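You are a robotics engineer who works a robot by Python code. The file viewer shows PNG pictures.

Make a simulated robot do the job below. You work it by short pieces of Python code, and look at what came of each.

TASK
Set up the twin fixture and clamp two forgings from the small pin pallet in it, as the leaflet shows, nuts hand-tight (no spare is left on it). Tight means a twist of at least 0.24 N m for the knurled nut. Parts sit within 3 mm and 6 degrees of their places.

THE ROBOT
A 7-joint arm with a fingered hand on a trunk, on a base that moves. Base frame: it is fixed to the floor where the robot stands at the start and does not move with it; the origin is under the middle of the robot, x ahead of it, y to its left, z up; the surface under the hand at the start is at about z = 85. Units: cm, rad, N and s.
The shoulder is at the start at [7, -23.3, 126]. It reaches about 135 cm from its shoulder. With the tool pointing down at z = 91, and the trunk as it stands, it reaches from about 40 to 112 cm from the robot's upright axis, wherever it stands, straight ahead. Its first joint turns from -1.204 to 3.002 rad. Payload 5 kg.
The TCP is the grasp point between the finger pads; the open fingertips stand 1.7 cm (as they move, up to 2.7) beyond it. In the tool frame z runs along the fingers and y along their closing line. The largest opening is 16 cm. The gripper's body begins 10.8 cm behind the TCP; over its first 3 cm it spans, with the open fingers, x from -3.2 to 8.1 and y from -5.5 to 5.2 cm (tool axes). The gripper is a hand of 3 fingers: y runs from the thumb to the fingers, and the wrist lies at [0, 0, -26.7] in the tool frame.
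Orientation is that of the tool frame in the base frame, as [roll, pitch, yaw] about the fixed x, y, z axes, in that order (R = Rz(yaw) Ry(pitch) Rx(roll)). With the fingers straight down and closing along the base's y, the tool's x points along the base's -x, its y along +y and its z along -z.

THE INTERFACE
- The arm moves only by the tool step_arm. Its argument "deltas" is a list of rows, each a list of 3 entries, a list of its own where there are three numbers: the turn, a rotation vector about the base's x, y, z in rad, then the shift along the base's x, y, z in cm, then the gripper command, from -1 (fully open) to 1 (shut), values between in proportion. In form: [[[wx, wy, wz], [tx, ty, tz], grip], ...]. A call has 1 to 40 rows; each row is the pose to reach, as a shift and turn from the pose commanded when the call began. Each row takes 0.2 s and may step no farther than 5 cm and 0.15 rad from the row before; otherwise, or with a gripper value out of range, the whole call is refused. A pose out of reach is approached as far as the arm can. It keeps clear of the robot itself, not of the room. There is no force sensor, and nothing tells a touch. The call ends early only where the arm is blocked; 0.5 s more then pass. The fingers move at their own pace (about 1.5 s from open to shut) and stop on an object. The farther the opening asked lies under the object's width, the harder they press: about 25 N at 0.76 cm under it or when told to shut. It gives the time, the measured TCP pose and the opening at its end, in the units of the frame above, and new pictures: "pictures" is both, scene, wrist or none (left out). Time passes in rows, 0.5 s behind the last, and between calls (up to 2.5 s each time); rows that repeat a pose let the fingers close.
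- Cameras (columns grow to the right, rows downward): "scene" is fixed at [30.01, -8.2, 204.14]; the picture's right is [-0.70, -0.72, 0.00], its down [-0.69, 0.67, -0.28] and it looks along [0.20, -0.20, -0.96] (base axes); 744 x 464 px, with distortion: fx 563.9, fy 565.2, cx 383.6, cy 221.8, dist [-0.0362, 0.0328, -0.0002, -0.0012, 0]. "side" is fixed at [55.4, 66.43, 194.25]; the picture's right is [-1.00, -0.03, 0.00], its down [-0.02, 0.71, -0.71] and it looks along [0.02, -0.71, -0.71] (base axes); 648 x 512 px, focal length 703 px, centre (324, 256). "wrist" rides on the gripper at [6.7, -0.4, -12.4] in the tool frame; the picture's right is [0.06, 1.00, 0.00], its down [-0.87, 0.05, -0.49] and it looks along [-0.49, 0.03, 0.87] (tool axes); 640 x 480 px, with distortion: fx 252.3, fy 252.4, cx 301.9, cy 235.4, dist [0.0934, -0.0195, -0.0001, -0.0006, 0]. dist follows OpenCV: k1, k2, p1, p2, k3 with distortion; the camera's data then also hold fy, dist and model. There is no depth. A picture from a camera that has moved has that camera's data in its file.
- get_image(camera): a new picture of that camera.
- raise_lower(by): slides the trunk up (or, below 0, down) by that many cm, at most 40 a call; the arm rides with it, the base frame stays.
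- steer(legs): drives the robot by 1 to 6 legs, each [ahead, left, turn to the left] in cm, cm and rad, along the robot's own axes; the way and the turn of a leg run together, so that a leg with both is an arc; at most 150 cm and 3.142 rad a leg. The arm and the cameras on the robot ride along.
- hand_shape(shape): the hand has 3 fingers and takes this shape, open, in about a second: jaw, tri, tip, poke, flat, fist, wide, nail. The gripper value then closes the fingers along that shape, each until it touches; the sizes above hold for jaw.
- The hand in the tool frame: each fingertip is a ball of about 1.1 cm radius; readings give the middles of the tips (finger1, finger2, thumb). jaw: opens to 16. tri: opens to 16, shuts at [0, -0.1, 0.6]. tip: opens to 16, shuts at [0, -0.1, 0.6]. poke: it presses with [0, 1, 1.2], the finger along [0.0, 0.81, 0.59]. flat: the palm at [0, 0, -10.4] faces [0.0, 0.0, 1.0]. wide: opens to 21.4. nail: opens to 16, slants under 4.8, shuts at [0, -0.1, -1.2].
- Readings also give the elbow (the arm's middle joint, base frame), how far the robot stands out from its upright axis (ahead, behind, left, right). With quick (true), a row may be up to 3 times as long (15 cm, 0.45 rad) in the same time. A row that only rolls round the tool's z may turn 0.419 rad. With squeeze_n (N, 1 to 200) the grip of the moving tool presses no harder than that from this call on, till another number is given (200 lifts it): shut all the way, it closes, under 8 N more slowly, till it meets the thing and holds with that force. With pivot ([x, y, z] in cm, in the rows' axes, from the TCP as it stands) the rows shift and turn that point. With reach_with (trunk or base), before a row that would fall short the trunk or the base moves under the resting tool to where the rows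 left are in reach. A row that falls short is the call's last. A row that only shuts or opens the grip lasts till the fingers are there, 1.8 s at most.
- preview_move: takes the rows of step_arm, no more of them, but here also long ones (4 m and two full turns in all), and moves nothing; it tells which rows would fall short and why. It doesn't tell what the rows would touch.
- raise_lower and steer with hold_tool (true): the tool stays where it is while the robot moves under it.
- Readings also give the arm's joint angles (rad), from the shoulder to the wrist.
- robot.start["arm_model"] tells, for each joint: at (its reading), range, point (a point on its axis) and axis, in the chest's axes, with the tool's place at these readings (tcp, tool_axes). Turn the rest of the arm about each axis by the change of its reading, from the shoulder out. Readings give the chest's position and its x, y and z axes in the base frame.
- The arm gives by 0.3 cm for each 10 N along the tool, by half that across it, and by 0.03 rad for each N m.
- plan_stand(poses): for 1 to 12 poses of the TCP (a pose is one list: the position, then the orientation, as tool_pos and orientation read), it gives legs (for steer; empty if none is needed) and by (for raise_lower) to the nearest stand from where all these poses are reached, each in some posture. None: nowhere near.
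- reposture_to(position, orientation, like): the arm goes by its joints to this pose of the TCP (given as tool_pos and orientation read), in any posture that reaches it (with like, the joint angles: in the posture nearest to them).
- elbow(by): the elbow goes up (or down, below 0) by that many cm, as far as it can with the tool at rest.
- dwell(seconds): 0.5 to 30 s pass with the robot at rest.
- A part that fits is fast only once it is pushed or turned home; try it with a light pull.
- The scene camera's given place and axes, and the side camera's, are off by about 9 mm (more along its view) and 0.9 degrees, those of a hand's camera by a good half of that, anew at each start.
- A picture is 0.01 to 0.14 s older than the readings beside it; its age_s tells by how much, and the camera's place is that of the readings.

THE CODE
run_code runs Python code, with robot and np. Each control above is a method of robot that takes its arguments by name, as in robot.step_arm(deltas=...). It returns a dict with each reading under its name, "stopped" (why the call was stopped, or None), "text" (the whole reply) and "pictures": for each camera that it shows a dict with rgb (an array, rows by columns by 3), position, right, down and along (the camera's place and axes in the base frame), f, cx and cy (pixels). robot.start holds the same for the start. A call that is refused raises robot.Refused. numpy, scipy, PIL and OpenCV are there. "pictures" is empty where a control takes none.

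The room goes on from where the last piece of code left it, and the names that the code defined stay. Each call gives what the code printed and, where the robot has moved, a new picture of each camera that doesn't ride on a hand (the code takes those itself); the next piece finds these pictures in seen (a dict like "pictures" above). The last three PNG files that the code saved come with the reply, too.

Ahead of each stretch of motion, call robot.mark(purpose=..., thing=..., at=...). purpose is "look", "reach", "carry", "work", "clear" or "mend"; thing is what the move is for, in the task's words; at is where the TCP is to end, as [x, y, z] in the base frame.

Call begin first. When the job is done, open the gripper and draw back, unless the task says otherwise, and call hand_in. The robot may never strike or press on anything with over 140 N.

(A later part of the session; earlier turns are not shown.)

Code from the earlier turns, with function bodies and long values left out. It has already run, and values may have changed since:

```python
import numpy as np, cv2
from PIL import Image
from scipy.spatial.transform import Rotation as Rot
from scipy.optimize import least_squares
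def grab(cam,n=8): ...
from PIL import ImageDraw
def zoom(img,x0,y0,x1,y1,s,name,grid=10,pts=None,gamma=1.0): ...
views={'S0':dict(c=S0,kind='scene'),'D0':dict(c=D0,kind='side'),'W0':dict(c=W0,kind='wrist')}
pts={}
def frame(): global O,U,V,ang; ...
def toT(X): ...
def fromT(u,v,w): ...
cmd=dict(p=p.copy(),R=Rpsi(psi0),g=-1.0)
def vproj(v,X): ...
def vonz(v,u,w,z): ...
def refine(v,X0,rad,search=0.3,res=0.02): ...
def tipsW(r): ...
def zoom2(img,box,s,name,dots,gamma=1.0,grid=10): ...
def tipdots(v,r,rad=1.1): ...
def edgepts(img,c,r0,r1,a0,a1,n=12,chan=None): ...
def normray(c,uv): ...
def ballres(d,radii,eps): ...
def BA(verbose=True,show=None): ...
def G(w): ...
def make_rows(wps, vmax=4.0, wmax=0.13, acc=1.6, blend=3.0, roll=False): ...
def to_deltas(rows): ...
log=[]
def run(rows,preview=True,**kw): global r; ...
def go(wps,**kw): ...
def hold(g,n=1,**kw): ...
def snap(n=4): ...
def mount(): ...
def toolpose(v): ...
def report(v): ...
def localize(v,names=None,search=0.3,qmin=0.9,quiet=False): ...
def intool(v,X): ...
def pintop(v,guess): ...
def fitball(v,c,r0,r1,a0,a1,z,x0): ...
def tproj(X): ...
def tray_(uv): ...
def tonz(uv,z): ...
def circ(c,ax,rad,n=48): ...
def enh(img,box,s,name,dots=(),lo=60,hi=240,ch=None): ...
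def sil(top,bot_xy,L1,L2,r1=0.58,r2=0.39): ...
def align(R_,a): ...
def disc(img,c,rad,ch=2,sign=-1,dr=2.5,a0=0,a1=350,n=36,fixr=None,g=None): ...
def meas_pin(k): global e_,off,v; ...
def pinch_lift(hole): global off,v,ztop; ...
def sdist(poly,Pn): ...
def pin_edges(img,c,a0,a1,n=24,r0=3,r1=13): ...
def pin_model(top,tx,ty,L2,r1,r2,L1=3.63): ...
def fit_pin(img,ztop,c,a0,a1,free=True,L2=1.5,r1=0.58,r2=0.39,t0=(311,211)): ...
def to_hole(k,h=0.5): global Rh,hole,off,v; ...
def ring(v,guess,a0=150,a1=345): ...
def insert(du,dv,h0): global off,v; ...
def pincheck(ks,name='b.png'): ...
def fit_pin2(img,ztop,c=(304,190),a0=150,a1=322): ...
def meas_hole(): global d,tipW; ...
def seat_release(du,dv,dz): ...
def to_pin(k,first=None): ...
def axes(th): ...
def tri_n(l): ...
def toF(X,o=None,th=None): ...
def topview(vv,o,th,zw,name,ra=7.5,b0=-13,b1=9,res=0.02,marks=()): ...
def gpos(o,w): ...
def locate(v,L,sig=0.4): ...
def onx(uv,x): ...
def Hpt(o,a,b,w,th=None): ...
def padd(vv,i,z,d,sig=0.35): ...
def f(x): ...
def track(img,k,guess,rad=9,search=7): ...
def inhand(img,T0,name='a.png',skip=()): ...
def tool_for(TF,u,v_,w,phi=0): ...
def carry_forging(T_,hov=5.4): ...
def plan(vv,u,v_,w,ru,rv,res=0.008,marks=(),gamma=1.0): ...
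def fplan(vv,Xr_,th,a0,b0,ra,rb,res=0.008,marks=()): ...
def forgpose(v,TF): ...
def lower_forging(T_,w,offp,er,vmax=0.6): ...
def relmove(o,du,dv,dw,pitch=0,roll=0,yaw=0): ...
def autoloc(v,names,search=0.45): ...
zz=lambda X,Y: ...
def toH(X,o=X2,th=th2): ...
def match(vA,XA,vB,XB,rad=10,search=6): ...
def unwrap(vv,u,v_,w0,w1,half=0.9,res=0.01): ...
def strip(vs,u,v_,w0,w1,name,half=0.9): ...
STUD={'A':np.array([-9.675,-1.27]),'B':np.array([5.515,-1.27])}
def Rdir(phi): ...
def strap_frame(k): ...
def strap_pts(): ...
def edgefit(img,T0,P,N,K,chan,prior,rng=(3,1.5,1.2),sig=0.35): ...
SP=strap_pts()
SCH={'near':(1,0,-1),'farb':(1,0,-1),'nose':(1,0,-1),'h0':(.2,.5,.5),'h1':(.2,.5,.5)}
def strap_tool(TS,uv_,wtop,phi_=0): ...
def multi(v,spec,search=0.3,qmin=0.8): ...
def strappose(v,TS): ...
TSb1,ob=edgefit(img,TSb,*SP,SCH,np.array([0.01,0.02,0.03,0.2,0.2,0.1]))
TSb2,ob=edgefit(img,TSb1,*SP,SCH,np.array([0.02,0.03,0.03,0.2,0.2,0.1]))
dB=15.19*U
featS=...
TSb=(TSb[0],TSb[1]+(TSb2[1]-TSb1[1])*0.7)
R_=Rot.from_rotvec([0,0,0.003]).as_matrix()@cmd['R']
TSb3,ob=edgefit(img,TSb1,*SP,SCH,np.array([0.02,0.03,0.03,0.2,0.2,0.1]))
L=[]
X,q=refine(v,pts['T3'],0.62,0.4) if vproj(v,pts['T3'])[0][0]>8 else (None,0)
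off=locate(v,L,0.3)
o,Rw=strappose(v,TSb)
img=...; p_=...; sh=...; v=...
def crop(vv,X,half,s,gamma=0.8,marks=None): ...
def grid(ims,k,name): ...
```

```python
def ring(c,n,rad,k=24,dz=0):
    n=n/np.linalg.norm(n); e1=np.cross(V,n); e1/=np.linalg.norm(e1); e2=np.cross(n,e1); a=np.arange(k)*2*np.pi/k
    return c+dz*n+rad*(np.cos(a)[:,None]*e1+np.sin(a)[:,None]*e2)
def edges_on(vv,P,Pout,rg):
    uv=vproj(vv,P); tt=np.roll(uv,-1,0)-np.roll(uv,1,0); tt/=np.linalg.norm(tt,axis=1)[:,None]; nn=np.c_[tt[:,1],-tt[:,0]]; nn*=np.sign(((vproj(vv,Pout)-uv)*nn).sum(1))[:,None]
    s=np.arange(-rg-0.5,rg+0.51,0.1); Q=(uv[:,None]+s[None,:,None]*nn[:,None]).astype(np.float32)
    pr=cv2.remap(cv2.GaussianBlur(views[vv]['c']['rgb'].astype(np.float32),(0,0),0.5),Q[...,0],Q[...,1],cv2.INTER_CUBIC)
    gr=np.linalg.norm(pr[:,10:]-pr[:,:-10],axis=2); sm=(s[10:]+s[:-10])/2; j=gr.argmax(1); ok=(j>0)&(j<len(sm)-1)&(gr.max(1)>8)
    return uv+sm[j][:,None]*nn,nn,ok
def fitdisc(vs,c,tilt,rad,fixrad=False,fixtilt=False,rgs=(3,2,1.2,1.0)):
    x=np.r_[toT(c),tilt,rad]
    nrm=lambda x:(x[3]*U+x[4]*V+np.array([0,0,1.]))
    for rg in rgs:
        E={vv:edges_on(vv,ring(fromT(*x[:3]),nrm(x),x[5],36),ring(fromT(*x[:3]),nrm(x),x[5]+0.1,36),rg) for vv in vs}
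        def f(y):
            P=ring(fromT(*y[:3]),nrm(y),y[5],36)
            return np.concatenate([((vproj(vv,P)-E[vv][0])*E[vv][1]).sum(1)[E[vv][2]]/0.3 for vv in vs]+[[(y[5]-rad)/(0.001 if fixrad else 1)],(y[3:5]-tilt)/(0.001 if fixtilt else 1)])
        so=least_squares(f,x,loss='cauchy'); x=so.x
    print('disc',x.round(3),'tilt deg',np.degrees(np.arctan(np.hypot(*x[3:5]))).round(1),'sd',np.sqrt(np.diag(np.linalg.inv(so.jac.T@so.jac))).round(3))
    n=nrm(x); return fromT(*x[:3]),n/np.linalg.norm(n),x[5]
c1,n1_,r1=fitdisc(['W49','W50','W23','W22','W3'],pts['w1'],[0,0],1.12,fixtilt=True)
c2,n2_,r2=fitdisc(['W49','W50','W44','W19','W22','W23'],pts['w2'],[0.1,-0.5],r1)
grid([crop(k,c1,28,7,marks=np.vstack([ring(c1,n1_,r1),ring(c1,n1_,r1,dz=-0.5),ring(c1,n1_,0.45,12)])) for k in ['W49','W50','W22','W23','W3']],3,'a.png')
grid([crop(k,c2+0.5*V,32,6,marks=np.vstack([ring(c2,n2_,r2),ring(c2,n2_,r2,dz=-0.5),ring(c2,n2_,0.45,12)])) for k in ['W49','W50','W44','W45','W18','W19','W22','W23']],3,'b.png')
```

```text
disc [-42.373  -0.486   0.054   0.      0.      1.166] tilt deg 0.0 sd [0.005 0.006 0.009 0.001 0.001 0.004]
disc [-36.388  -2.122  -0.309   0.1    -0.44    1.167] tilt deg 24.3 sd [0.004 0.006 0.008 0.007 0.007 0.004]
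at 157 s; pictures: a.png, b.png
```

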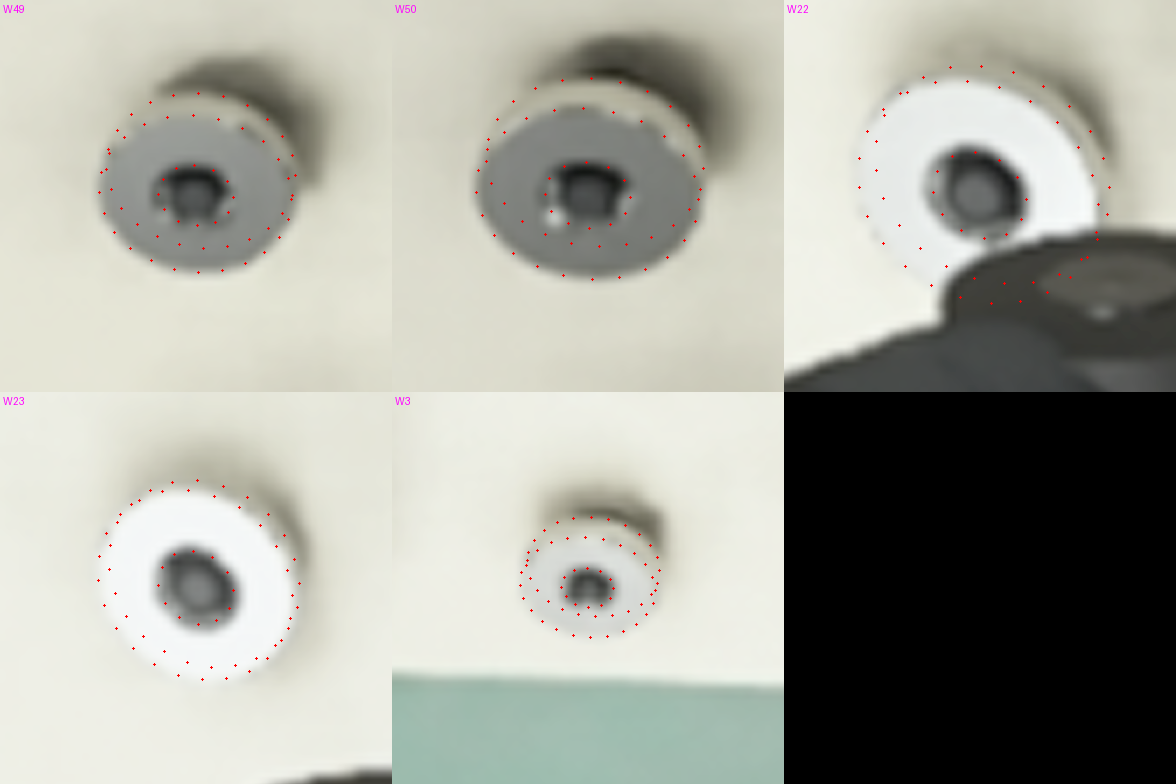

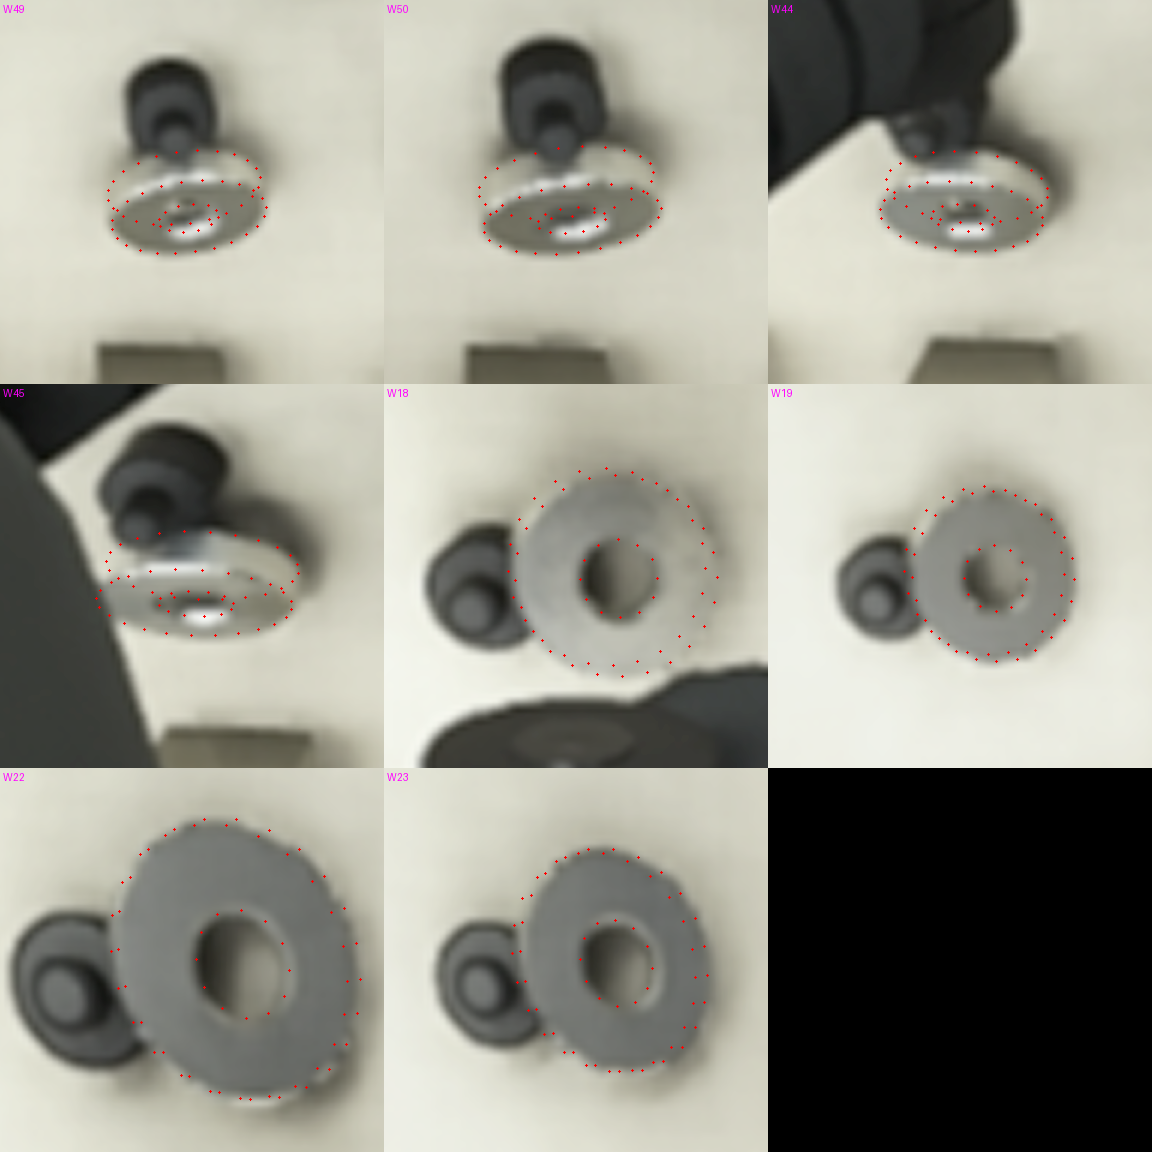

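```python
p_=cmd['p'].copy(); R_=cmd['R']
robot.mark(purpose='clear',thing='second strap',at=[float(p_[0]),float(p_[1]),float(O[2]+10)])
run([(p_+[0,0,0.08],R_,G(8.3))],preview=False)
RW=Rot.from_rotvec([-0.004,-0.001,0]).as_matrix()@Rdir(0)
pw=c1-0.3*U; pw[2]=O[2]+0.47; pw=pw-np.array([0.01,0,0.01])
robot.mark(purpose='reach',thing='washer',at=[float(a) for a in pw])
go([(np.r_[p_[:2],O[2]+10.6],R_,G(8.3)),(fromT(-16,-0.9,10.4),RW,G(3.0)),(fromT(-38.5,-0.55,8.0),RW,G(3.0)),(pw+[0,0,3.8],RW,G(3.0)),(pw+[0,0,2.2],RW,G(3.0))],vmax=4.2,acc=0.9,blend=1.8)
v=snap(6); img=views[v]['c']['rgb']
L=multi(v,{'T1':0.68,'T2':0.68,'T4':0.68}); off=locate(v,L,0.3)
Image.fromarray(img).resize((1280,960),Image.BICUBIC).save('a.png')
zoom2(img,(220,140,400,280),7,'b.png',vproj(v,ring(c1,n1_,r1)))
D,_=grab('side',8); views['Dx']=dict(c=D,kind='side')
uv=vproj('Dx',fromT(-2,-1,3))[0]
mk=np.array([vproj('Dx',fromT(STUD[s][0]+x,STUD[s][1]+y,w))[0] for s in 'AB' for x,y,w in((-3.74,-1.065,4.35),(-3.74,1.065,4.35),(3.97,-1.065,4.35),(3.97,1.065,4.35),(-3.74,-1.065,3.25),(3.97,-1.065,3.25),(0,0,7.17))])
zoom(D['rgb'],int(uv[0])-65,int(uv[1])-55,int(uv[0])+70,int(uv[1])+55,9,'c.png',gamma=0.7,pts=mk)
```

```text
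t 158.6 stopped None pos [44.72, -40.11, 92.19] err [-0.09 -0.19  0.02] [-0.001  0.005  0.003] w 8.39 tips [[1.43, 5.34, 0.63], [-1.53, 5.31, 0.57], [-0.06, -5.42, 0.49]] q [1.443, 1.196, -1.963, 2.014, -1.122, -0.258, -1.703]
t 162.9 stopped None pos [75.45, -2.78, 89.76] err [ 0.04  0.01 -0.02] [-0.     0.003  0.005] w 3.01 tips [[1.53, 2.63, 0.8], [-1.49, 2.62, 0.75], [-0.04, -2.72, 0.54]] q [1.412, 0.335, -1.871, 1.26, -1.196, -0.045, -1.532]
T1 0.42 [271.1  13.1] [-1.2 -1.1]; T4 0.96 [270.2 284.6] [-0.7 -1.2]; 
res [0.  0.1] [ 0.001 -0.001  0.    -0.068 -0.004  0.038]
W54 tool [75.48 -2.77 89.8 ] minus cmd [0.07 0.02 0.01] [0.0018 0.0058 0.0044] minus reading [0.03 0.01 0.04]
at 163 s; pictures: scene, side, a.png, b.png, c.png
```

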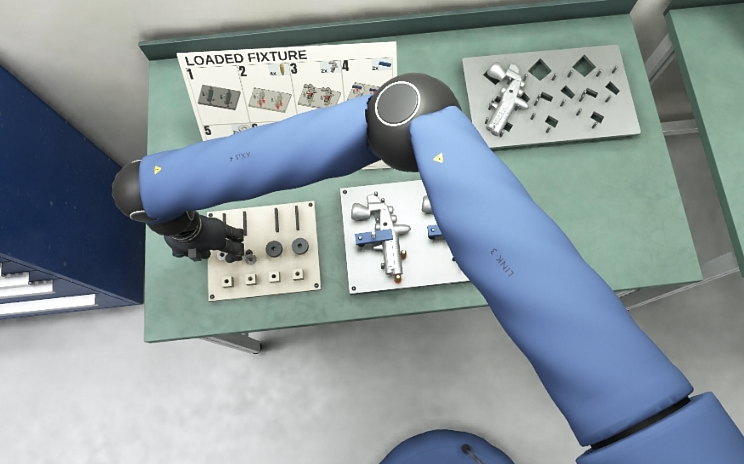

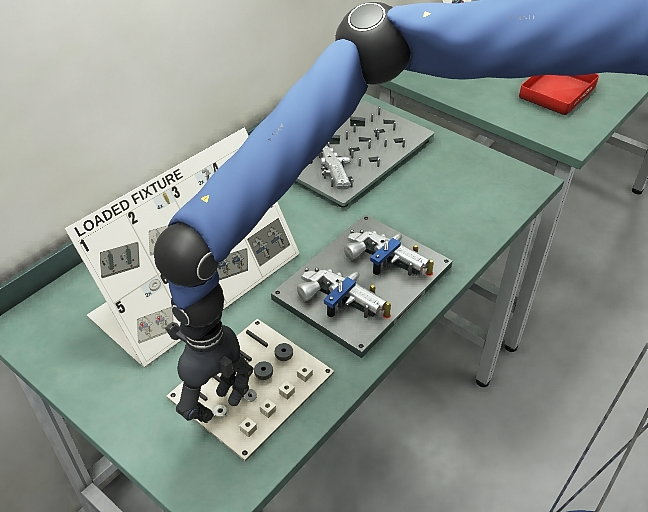

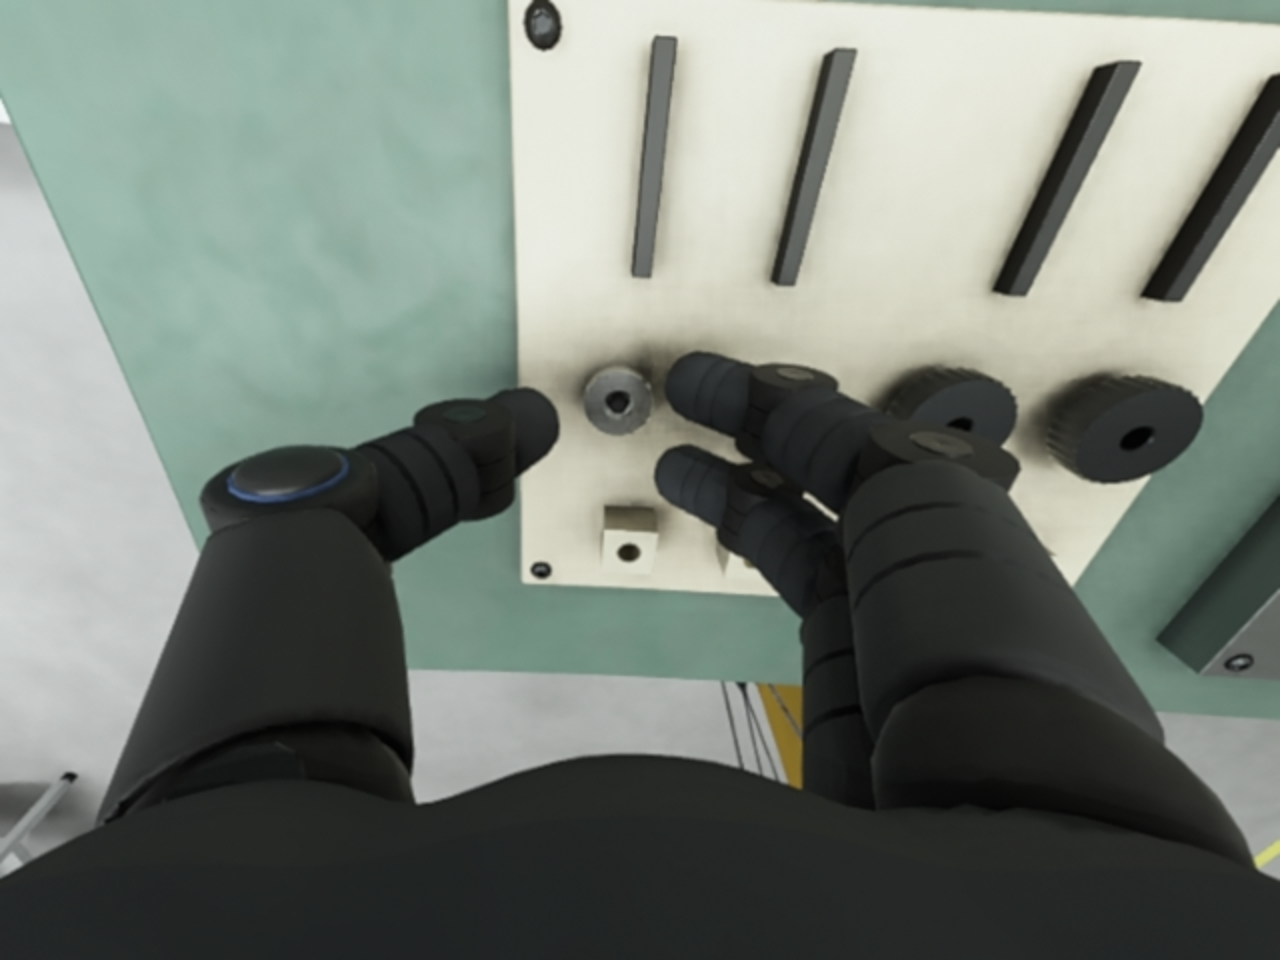

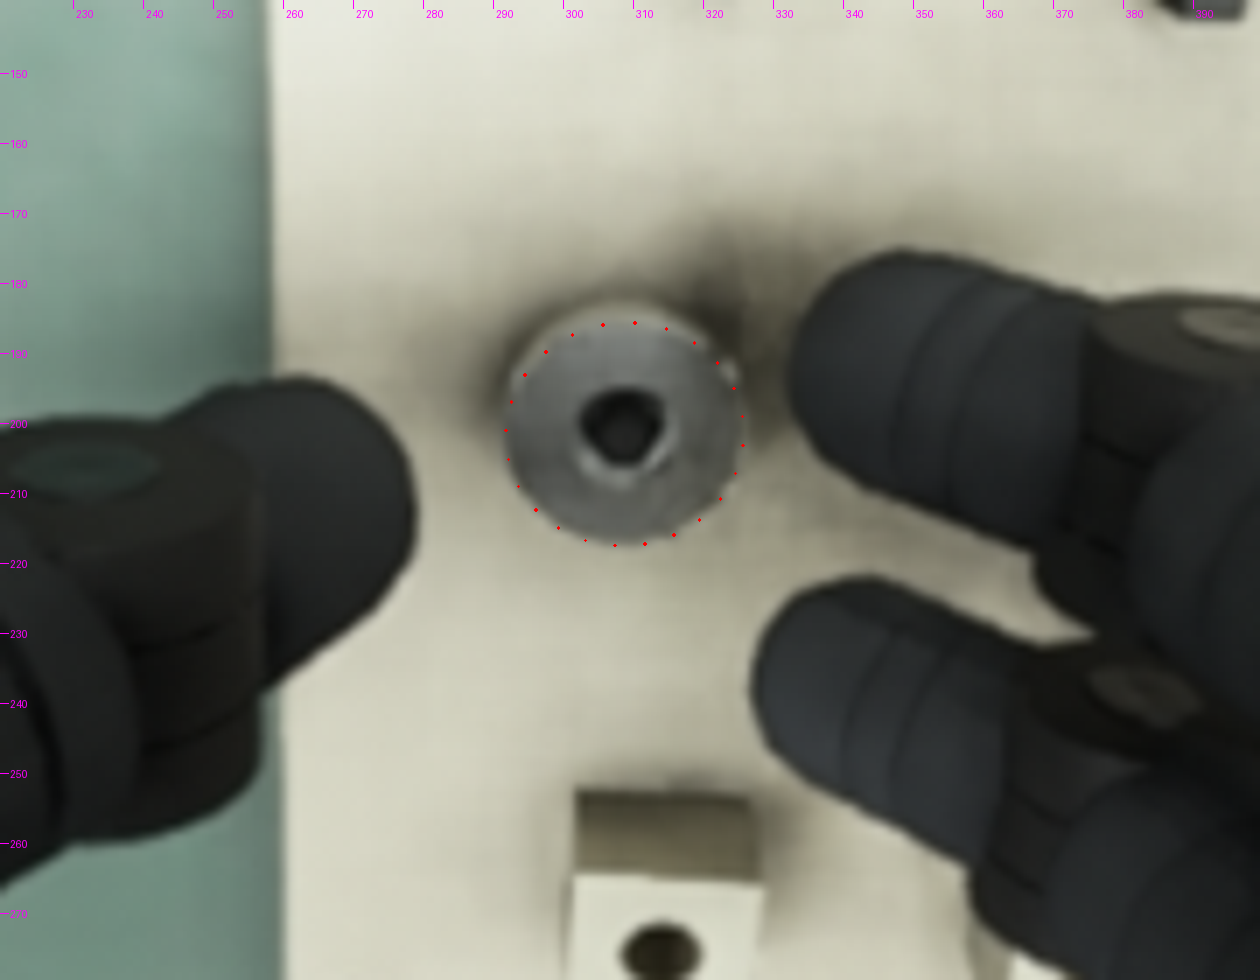

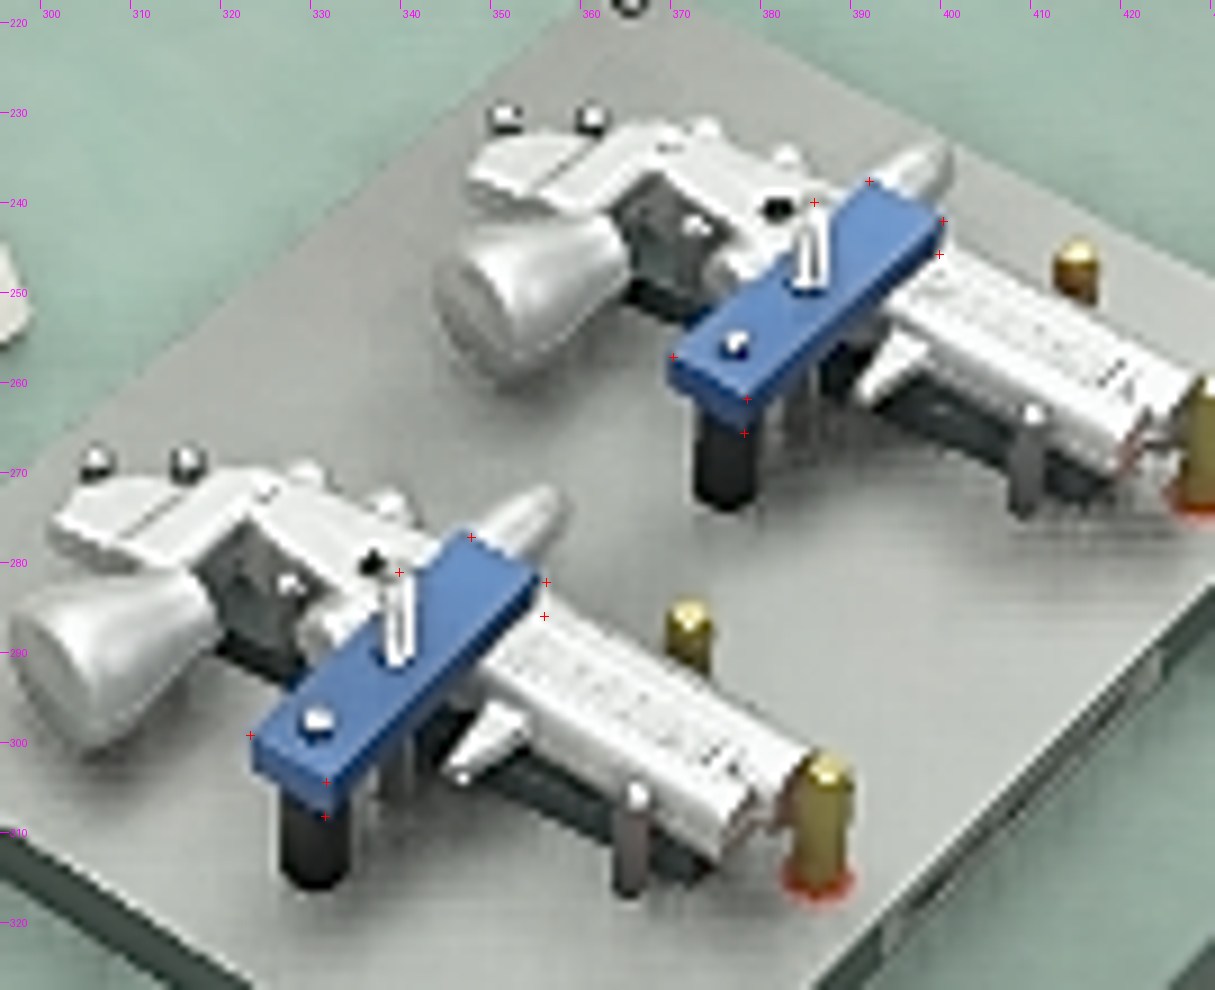

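```python
for c_,rr in log:
    if 1.2<rr['gripper_width']<5.2: print(rr['clock'],rr['gripper_width'],round(c_['g'],2),rr['fingertips'])
print(intool(v,c1))
```

```text
17.0 3.54 0.57 [[1.58, 2.71, 0.53], [-1.46, 2.67, 0.62], [-0.03, -2.91, 0.41]]
22.1 2.29 0.72 [[1.59, 2.23, 0.59], [-1.51, 2.1, 0.59], [0.04, -2.32, 0.54]]
35.5 2.47 0.7 [[1.5, 2.23, 0.78], [-1.46, 2.39, 0.67], [-0.06, -2.44, 0.51]]
39.2 2.43 0.7 [[1.46, 2.16, 0.67], [-1.51, 2.32, 0.5], [-0.06, -2.44, 0.51]]
49.9 2.7 0.72 [[1.54, 2.21, 0.63], [-1.45, 2.06, 0.76], [0.08, -2.46, 0.35]]
53.3 2.44 0.7 [[1.54, 2.21, 0.63], [-1.46, 2.18, 0.61], [-0.06, -2.51, 0.48]]
64.1 2.62 0.72 [[1.47, 2.17, 0.6], [-1.51, 2.15, 0.6], [0.05, -2.59, 0.45]]
68.3 2.33 0.7 [[1.51, 2.35, 0.59], [-1.5, 2.11, 0.6], [0.0, -2.44, 0.51]]
79.5 2.26 0.72 [[1.54, 2.17, 0.53], [-1.49, 2.15, 0.57], [0.03, -2.22, 0.43]]
84.4 4.91 0.4 [[1.47, 3.5, 0.6], [-1.55, 3.49, 0.62], [-0.04, -3.63, 0.57]]
87.9 3.34 1.0 [[1.57, 2.69, 0.63], [-1.54, 2.32, 0.6], [0.0, -2.65, 0.37]]
162.9 3.01 0.62 [[1.53, 2.63, 0.8], [-1.49, 2.62, 0.75], [-0.04, -2.72, 0.54]]
[-0.0267508   0.34429481  2.61898049]
at 163 s; pictures: none, as the robot has not moved
```

```python
R_=cmd['R']; pg=cmd['p']+R_@np.array([-0.02,0.02,0])-[0,0,2.24]
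robot.mark(purpose='reach',thing='washer',at=[float(a) for a in pg])
rows=make_rows([(pg,R_,G(2.6))],vmax=0.7,acc=0.3,blend=0.5)
rows+=[(pg,R_,G(2.0)),(pg,R_,1.0),(pg,R_,1.0)]
run(rows,squeeze_n=8)
v=snap(6); img=views[v]['c']['rgb']
L=multi(v,{'T1':0.68,'T4':0.68,'n2':0.65,'F4':0.68}); off=locate(v,L,0.3)
zoom2(img,(240,160,380,270),9,'b.png',vproj(v,ring(c1,n1_,r1)))
print(intool(v,c1))
```

```text
t 165.8 stopped None pos [75.36, -2.84, 87.78] err [-0.02 -0.05  0.24] [0.001 0.002 0.005] w 1.59 tips [[1.56, 1.66, 0.61], [-1.48, 1.77, 0.57], [0.04, -1.88, 0.37]] q [1.389, 0.326, -1.878, 1.236, -1.173, -0.052, -1.548]
T4 0.94 [266.8 301.7] [-0.4 -1.5]; n2 0.93 [602.5 234.3] [-2.6 -1.5]; 
res [-0.   0.1  0.  -0. ] [ 0.001 -0.001  0.    -0.03  -0.006  0.094]
W55 tool [75.4  -2.78 87.7 ] minus cmd [0.01 0.01 0.15] [-0.0007  0.0048  0.0034] minus reading [ 0.04  0.06 -0.08]
[0.02333049 0.28733536 0.519542  ]
at 166 s; pictures: scene, side, b.png
```

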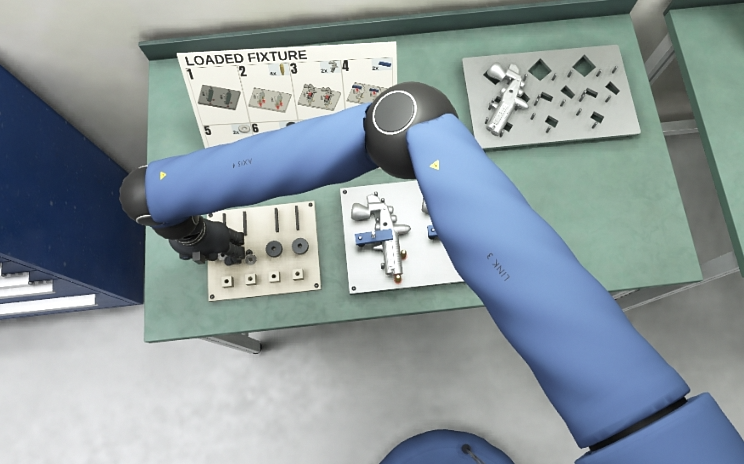

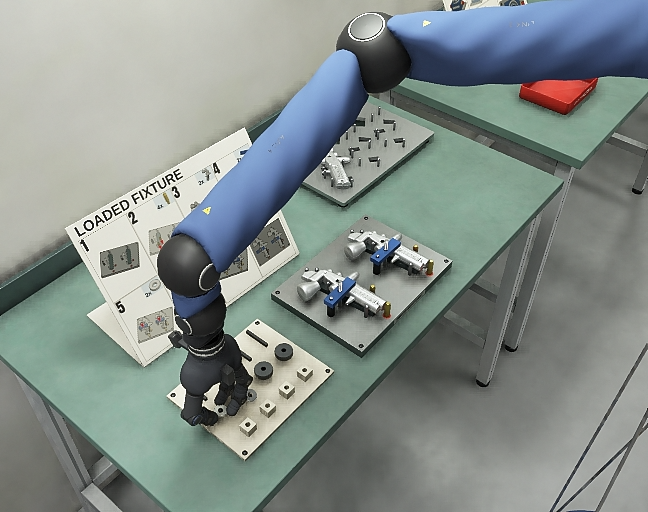

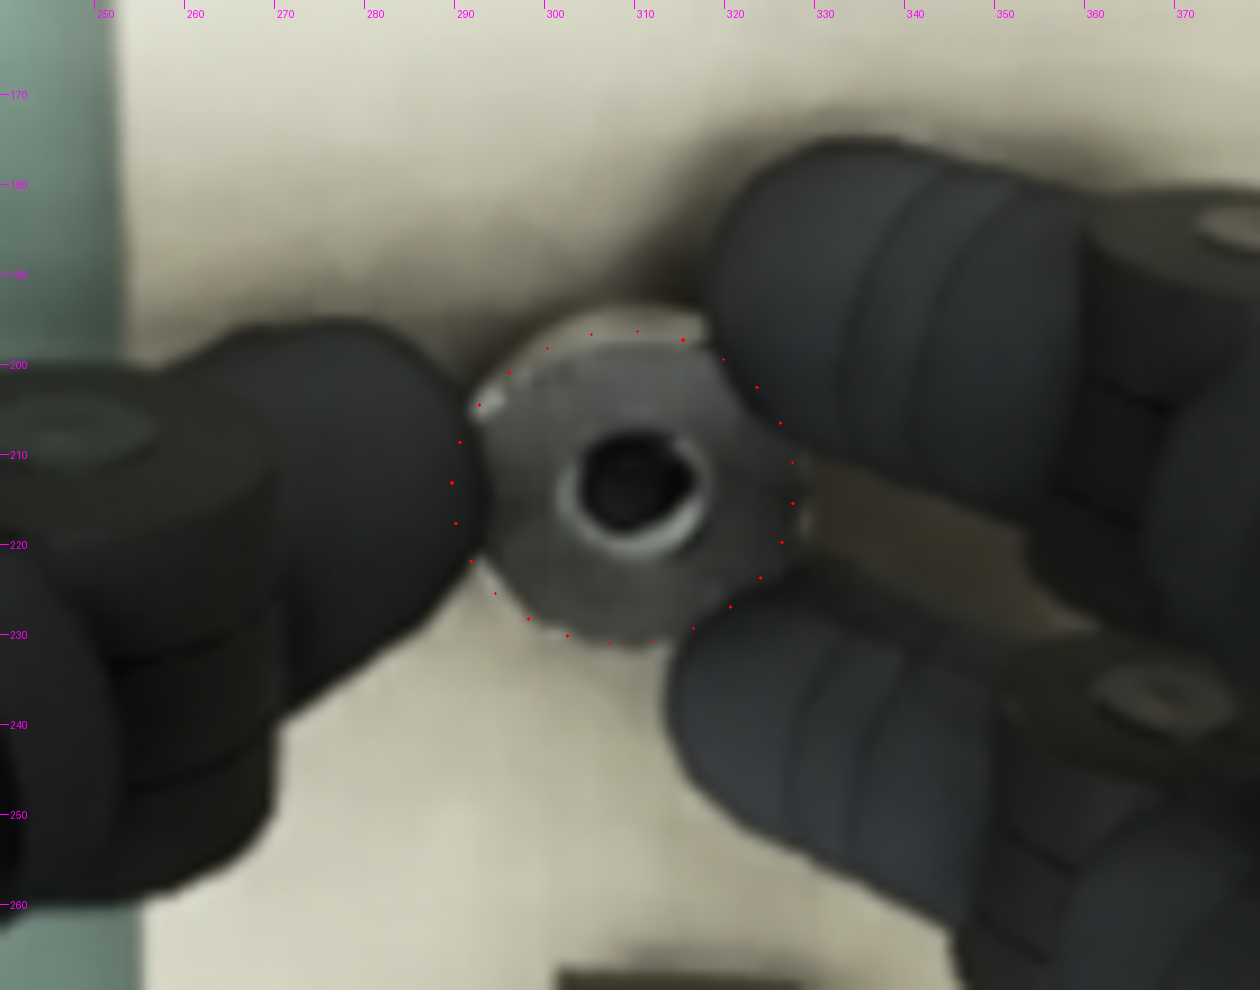

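```python
imgW0=img.copy(); TW0=intool(v,c1)+np.array([-0.04,0.05,0])
p_=cmd['p'].copy()
robot.mark(purpose='carry',thing='washer',at=[float(a) for a in fromT(STUD['A'][0]-0.3,STUD['A'][1],6.6)])
run([(p_+[0,0,h],cmd['R'],1.0) for h in (0.25,0.6,1.1,1.6,2.0)])
v=snap(6); img=views[v]['c']['rgb']
def tring(c,rad,k=24,dz=0,n=(0,0,1)):
    n=np.array(n,float); n/=np.linalg.norm(n); e1=np.cross([0,1,0],n); e1/=np.linalg.norm(e1); e2=np.cross(n,e1); a=np.arange(k)*2*np.pi/k
    return c+dz*n+rad*(np.cos(a)[:,None]*e1+np.sin(a)[:,None]*e2)
mk=tproj(np.vstack([tring(TW0,r1),tring(TW0,0.47,12)]))
zoom2(imgW0,(270,180,350,250),8,'a.png',mk); zoom2(img,(270,180,350,250),8,'b.png',mk)
Image.fromarray(np.hstack([np.array(Image.open('a.png')),np.array(Image.open('b.png'))])).save('a.png')
import os; os.remove('b.png')
```

```text
t 167.3 stopped None pos [75.41, -2.89, 89.52] err [ 0.03 -0.1  -0.02] [0.001 0.002 0.003] w 1.55 tips [[1.56, 1.66, 0.61], [-1.48, 1.77, 0.57], [0.04, -1.88, 0.37]] q [1.408, 0.337, -1.869, 1.26, -1.194, -0.049, -1.534]
at 167 s; pictures: scene, side, a.png
```

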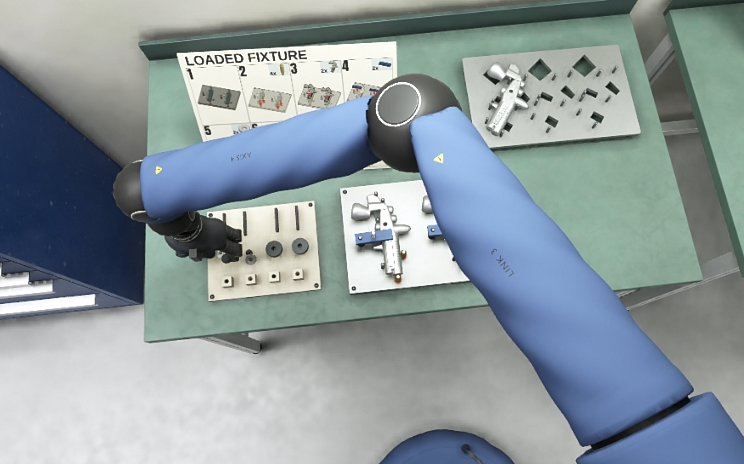

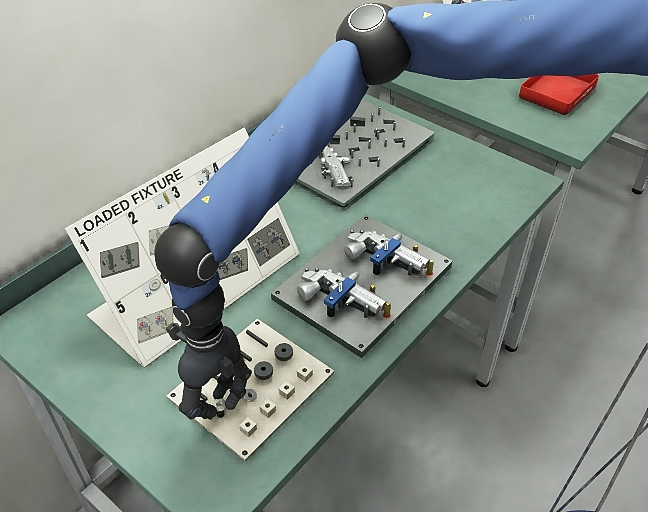

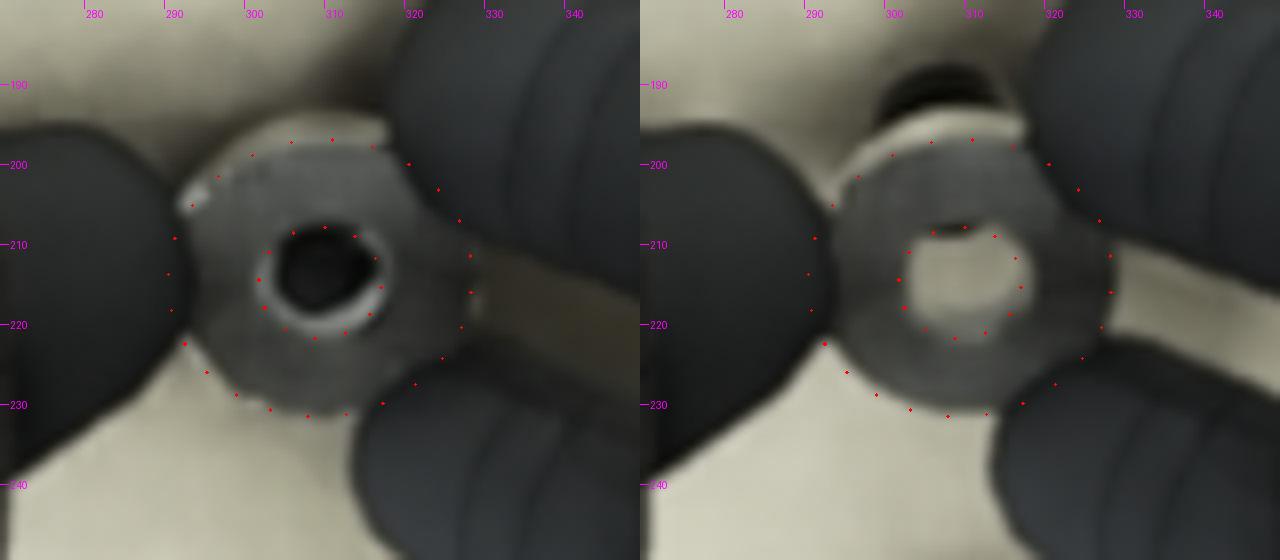

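```python
STUD={'A':np.array([-9.70,-1.28]),'B':np.array([5.49,-1.28])}
TW=np.array([-0.02,0.36,0.57])
Rt=Rdir(0); ph=fromT(*STUD['A'],8.0)-Rt@TW-np.array([0.0,-0.01,0.02]); Rc=Rot.from_rotvec([-0.003,-0.002,0]).as_matrix()@Rt
p_=cmd['p'].copy()
go([(np.r_[(p_+0.15*(ph-p_))[:2],O[2]+7.0],Rc,1.0),(np.r_[(p_+0.6*(ph-p_))[:2],O[2]+10.3],Rc,1.0),(np.r_[ph[:2],O[2]+10.3],Rc,1.0),(ph,Rc,1.0)],vmax=3.8,acc=0.8,blend=2.0)
v=snap(6); img=views[v]['c']['rgb']
L=multi(v,{'F4':0.68,'n1':0.65,'n2':0.65,'T2':0.68,'T3':0.68}); off=locate(v,L,0.3)
mk=tproj(np.vstack([tring(TW,r1),tring(TW,0.47,12)]))
zoom2(img,(255,165,365,260),11,'a.png',np.vstack([mk,vproj(v,ring(fromT(*STUD['A'],7.17),np.array([0,0,1.]),0.3,8))]))
p_,R_=toolpose(v); print('washer top',toT(p_+R_@TW).round(3))
```

```text
t 170.5 stopped None pos [54.53, -27.8, 95.58] err [ 0.03  0.01 -0.09] [0.    0.003 0.003] w 1.51 tips [[1.56, 1.66, 0.61], [-1.48, 1.77, 0.57], [0.04, -1.88, 0.37]] q [1.484, 0.927, -1.904, 1.922, -1.213, -0.192, -1.504]
F4 0.35 [251.1 260.4] [-0.1 -1.5]; n1 0.98 [ 27.9 146.1] [ 0.3 -1.5]; n2 0.99 [108.8 153.5] [-0.1 -1.3]; T3 0.79 [170.3 234.4] [-5.5 -4.1]; 
res [-0.1  0.1  0.2 -0. ] [ 0.001  0.     0.001 -0.047  0.016  0.037]
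W57 tool [ 54.58 -27.81  95.74] minus cmd [ 0.07 -0.    0.07] [0.0004 0.0044 0.0033] minus reading [ 0.05 -0.01  0.16]
washer top [-9.752 -1.227  8.047]
at 171 s; pictures: scene, side, a.png
```

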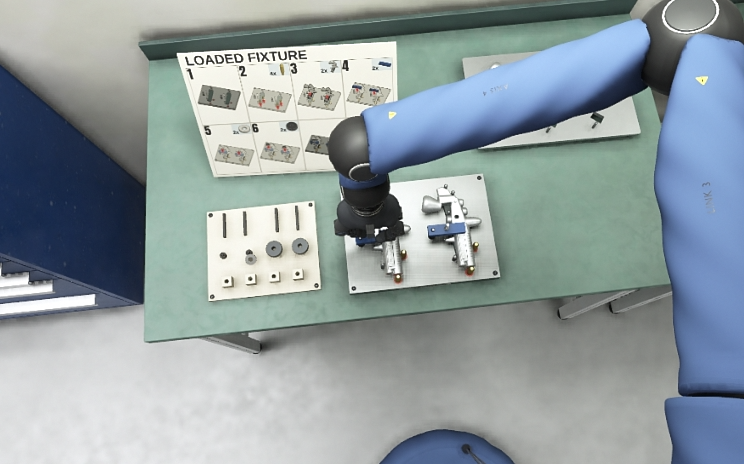

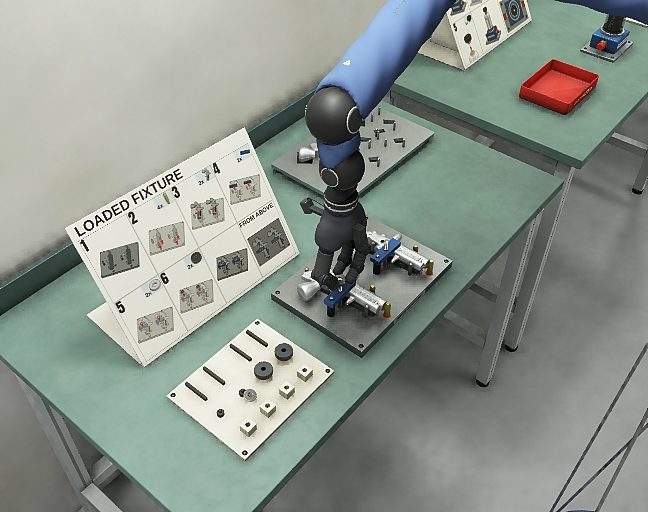

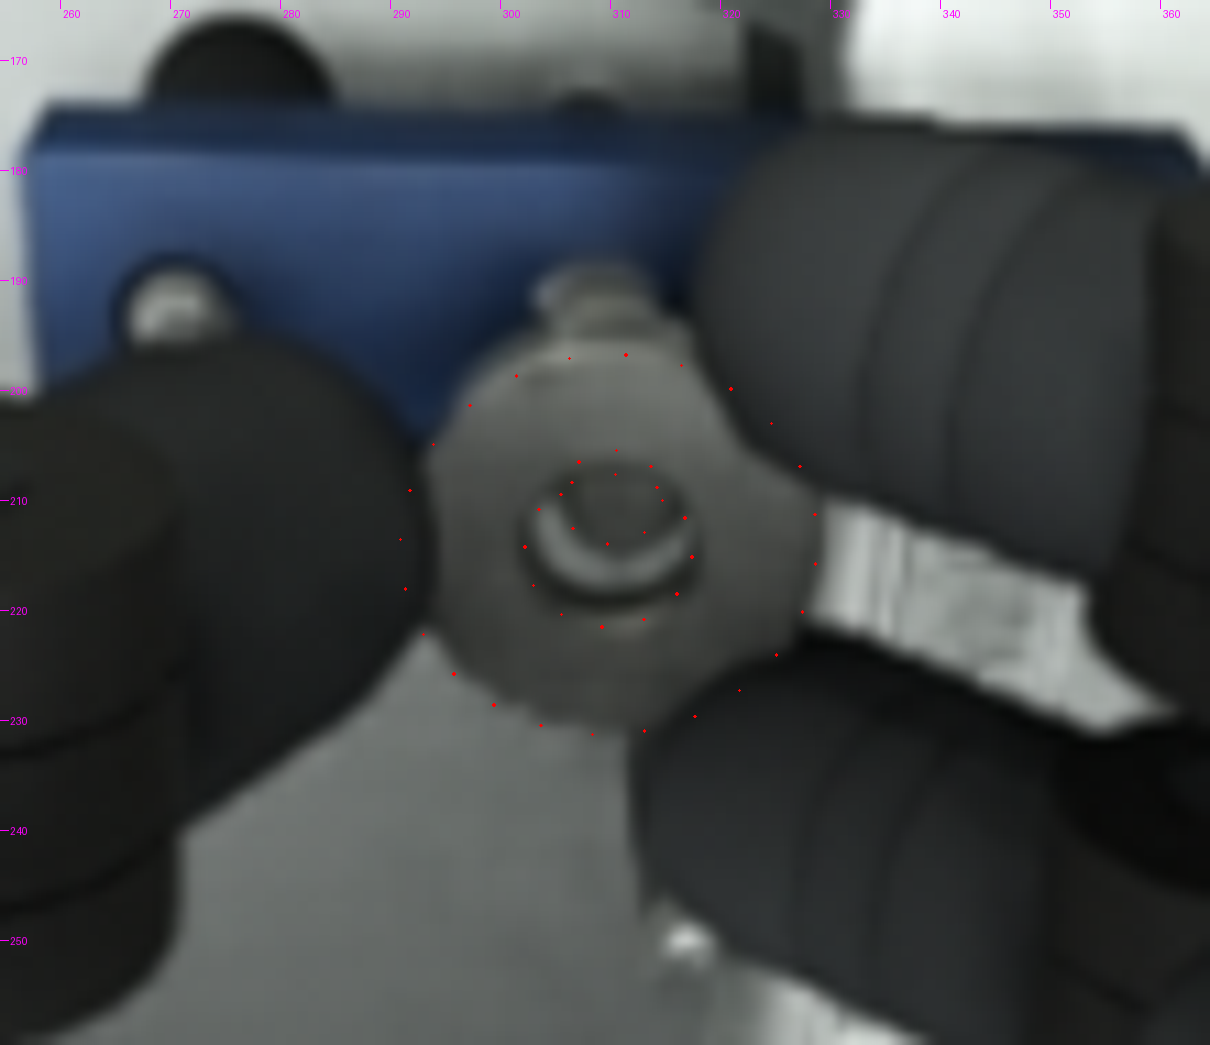

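```python
p_=cmd['p'].copy(); sh=0.03*U-0.04*V
run([(p_+sh*s-[0,0,h],cmd['R'],1.0) for s,h in ((0.9,0.12),(1,0.3),(1,0.5),(1,0.75),(1,1.1),(1,1.5),(1,1.75),(1,1.85))])
v=snap(6); img=views[v]['c']['rgb']
zoom2(img,(255,165,365,260),11,'a.png',np.vstack([mk,vproj(v,ring(fromT(*STUD['A'],7.17),np.array([0,0,1.]),0.3,8))]))
```

```text
t 172.4 stopped None pos [54.55, -27.79, 93.76] err [ 0.1   0.02 -0.06] [0.    0.003 0.005] w 1.51 tips [[1.56, 1.66, 0.61], [-1.48, 1.77, 0.57], [0.04, -1.88, 0.37]] q [1.457, 0.922, -1.908, 1.902, -1.192, -0.208, -1.518]
at 172 s; pictures: scene, side, a.png
```

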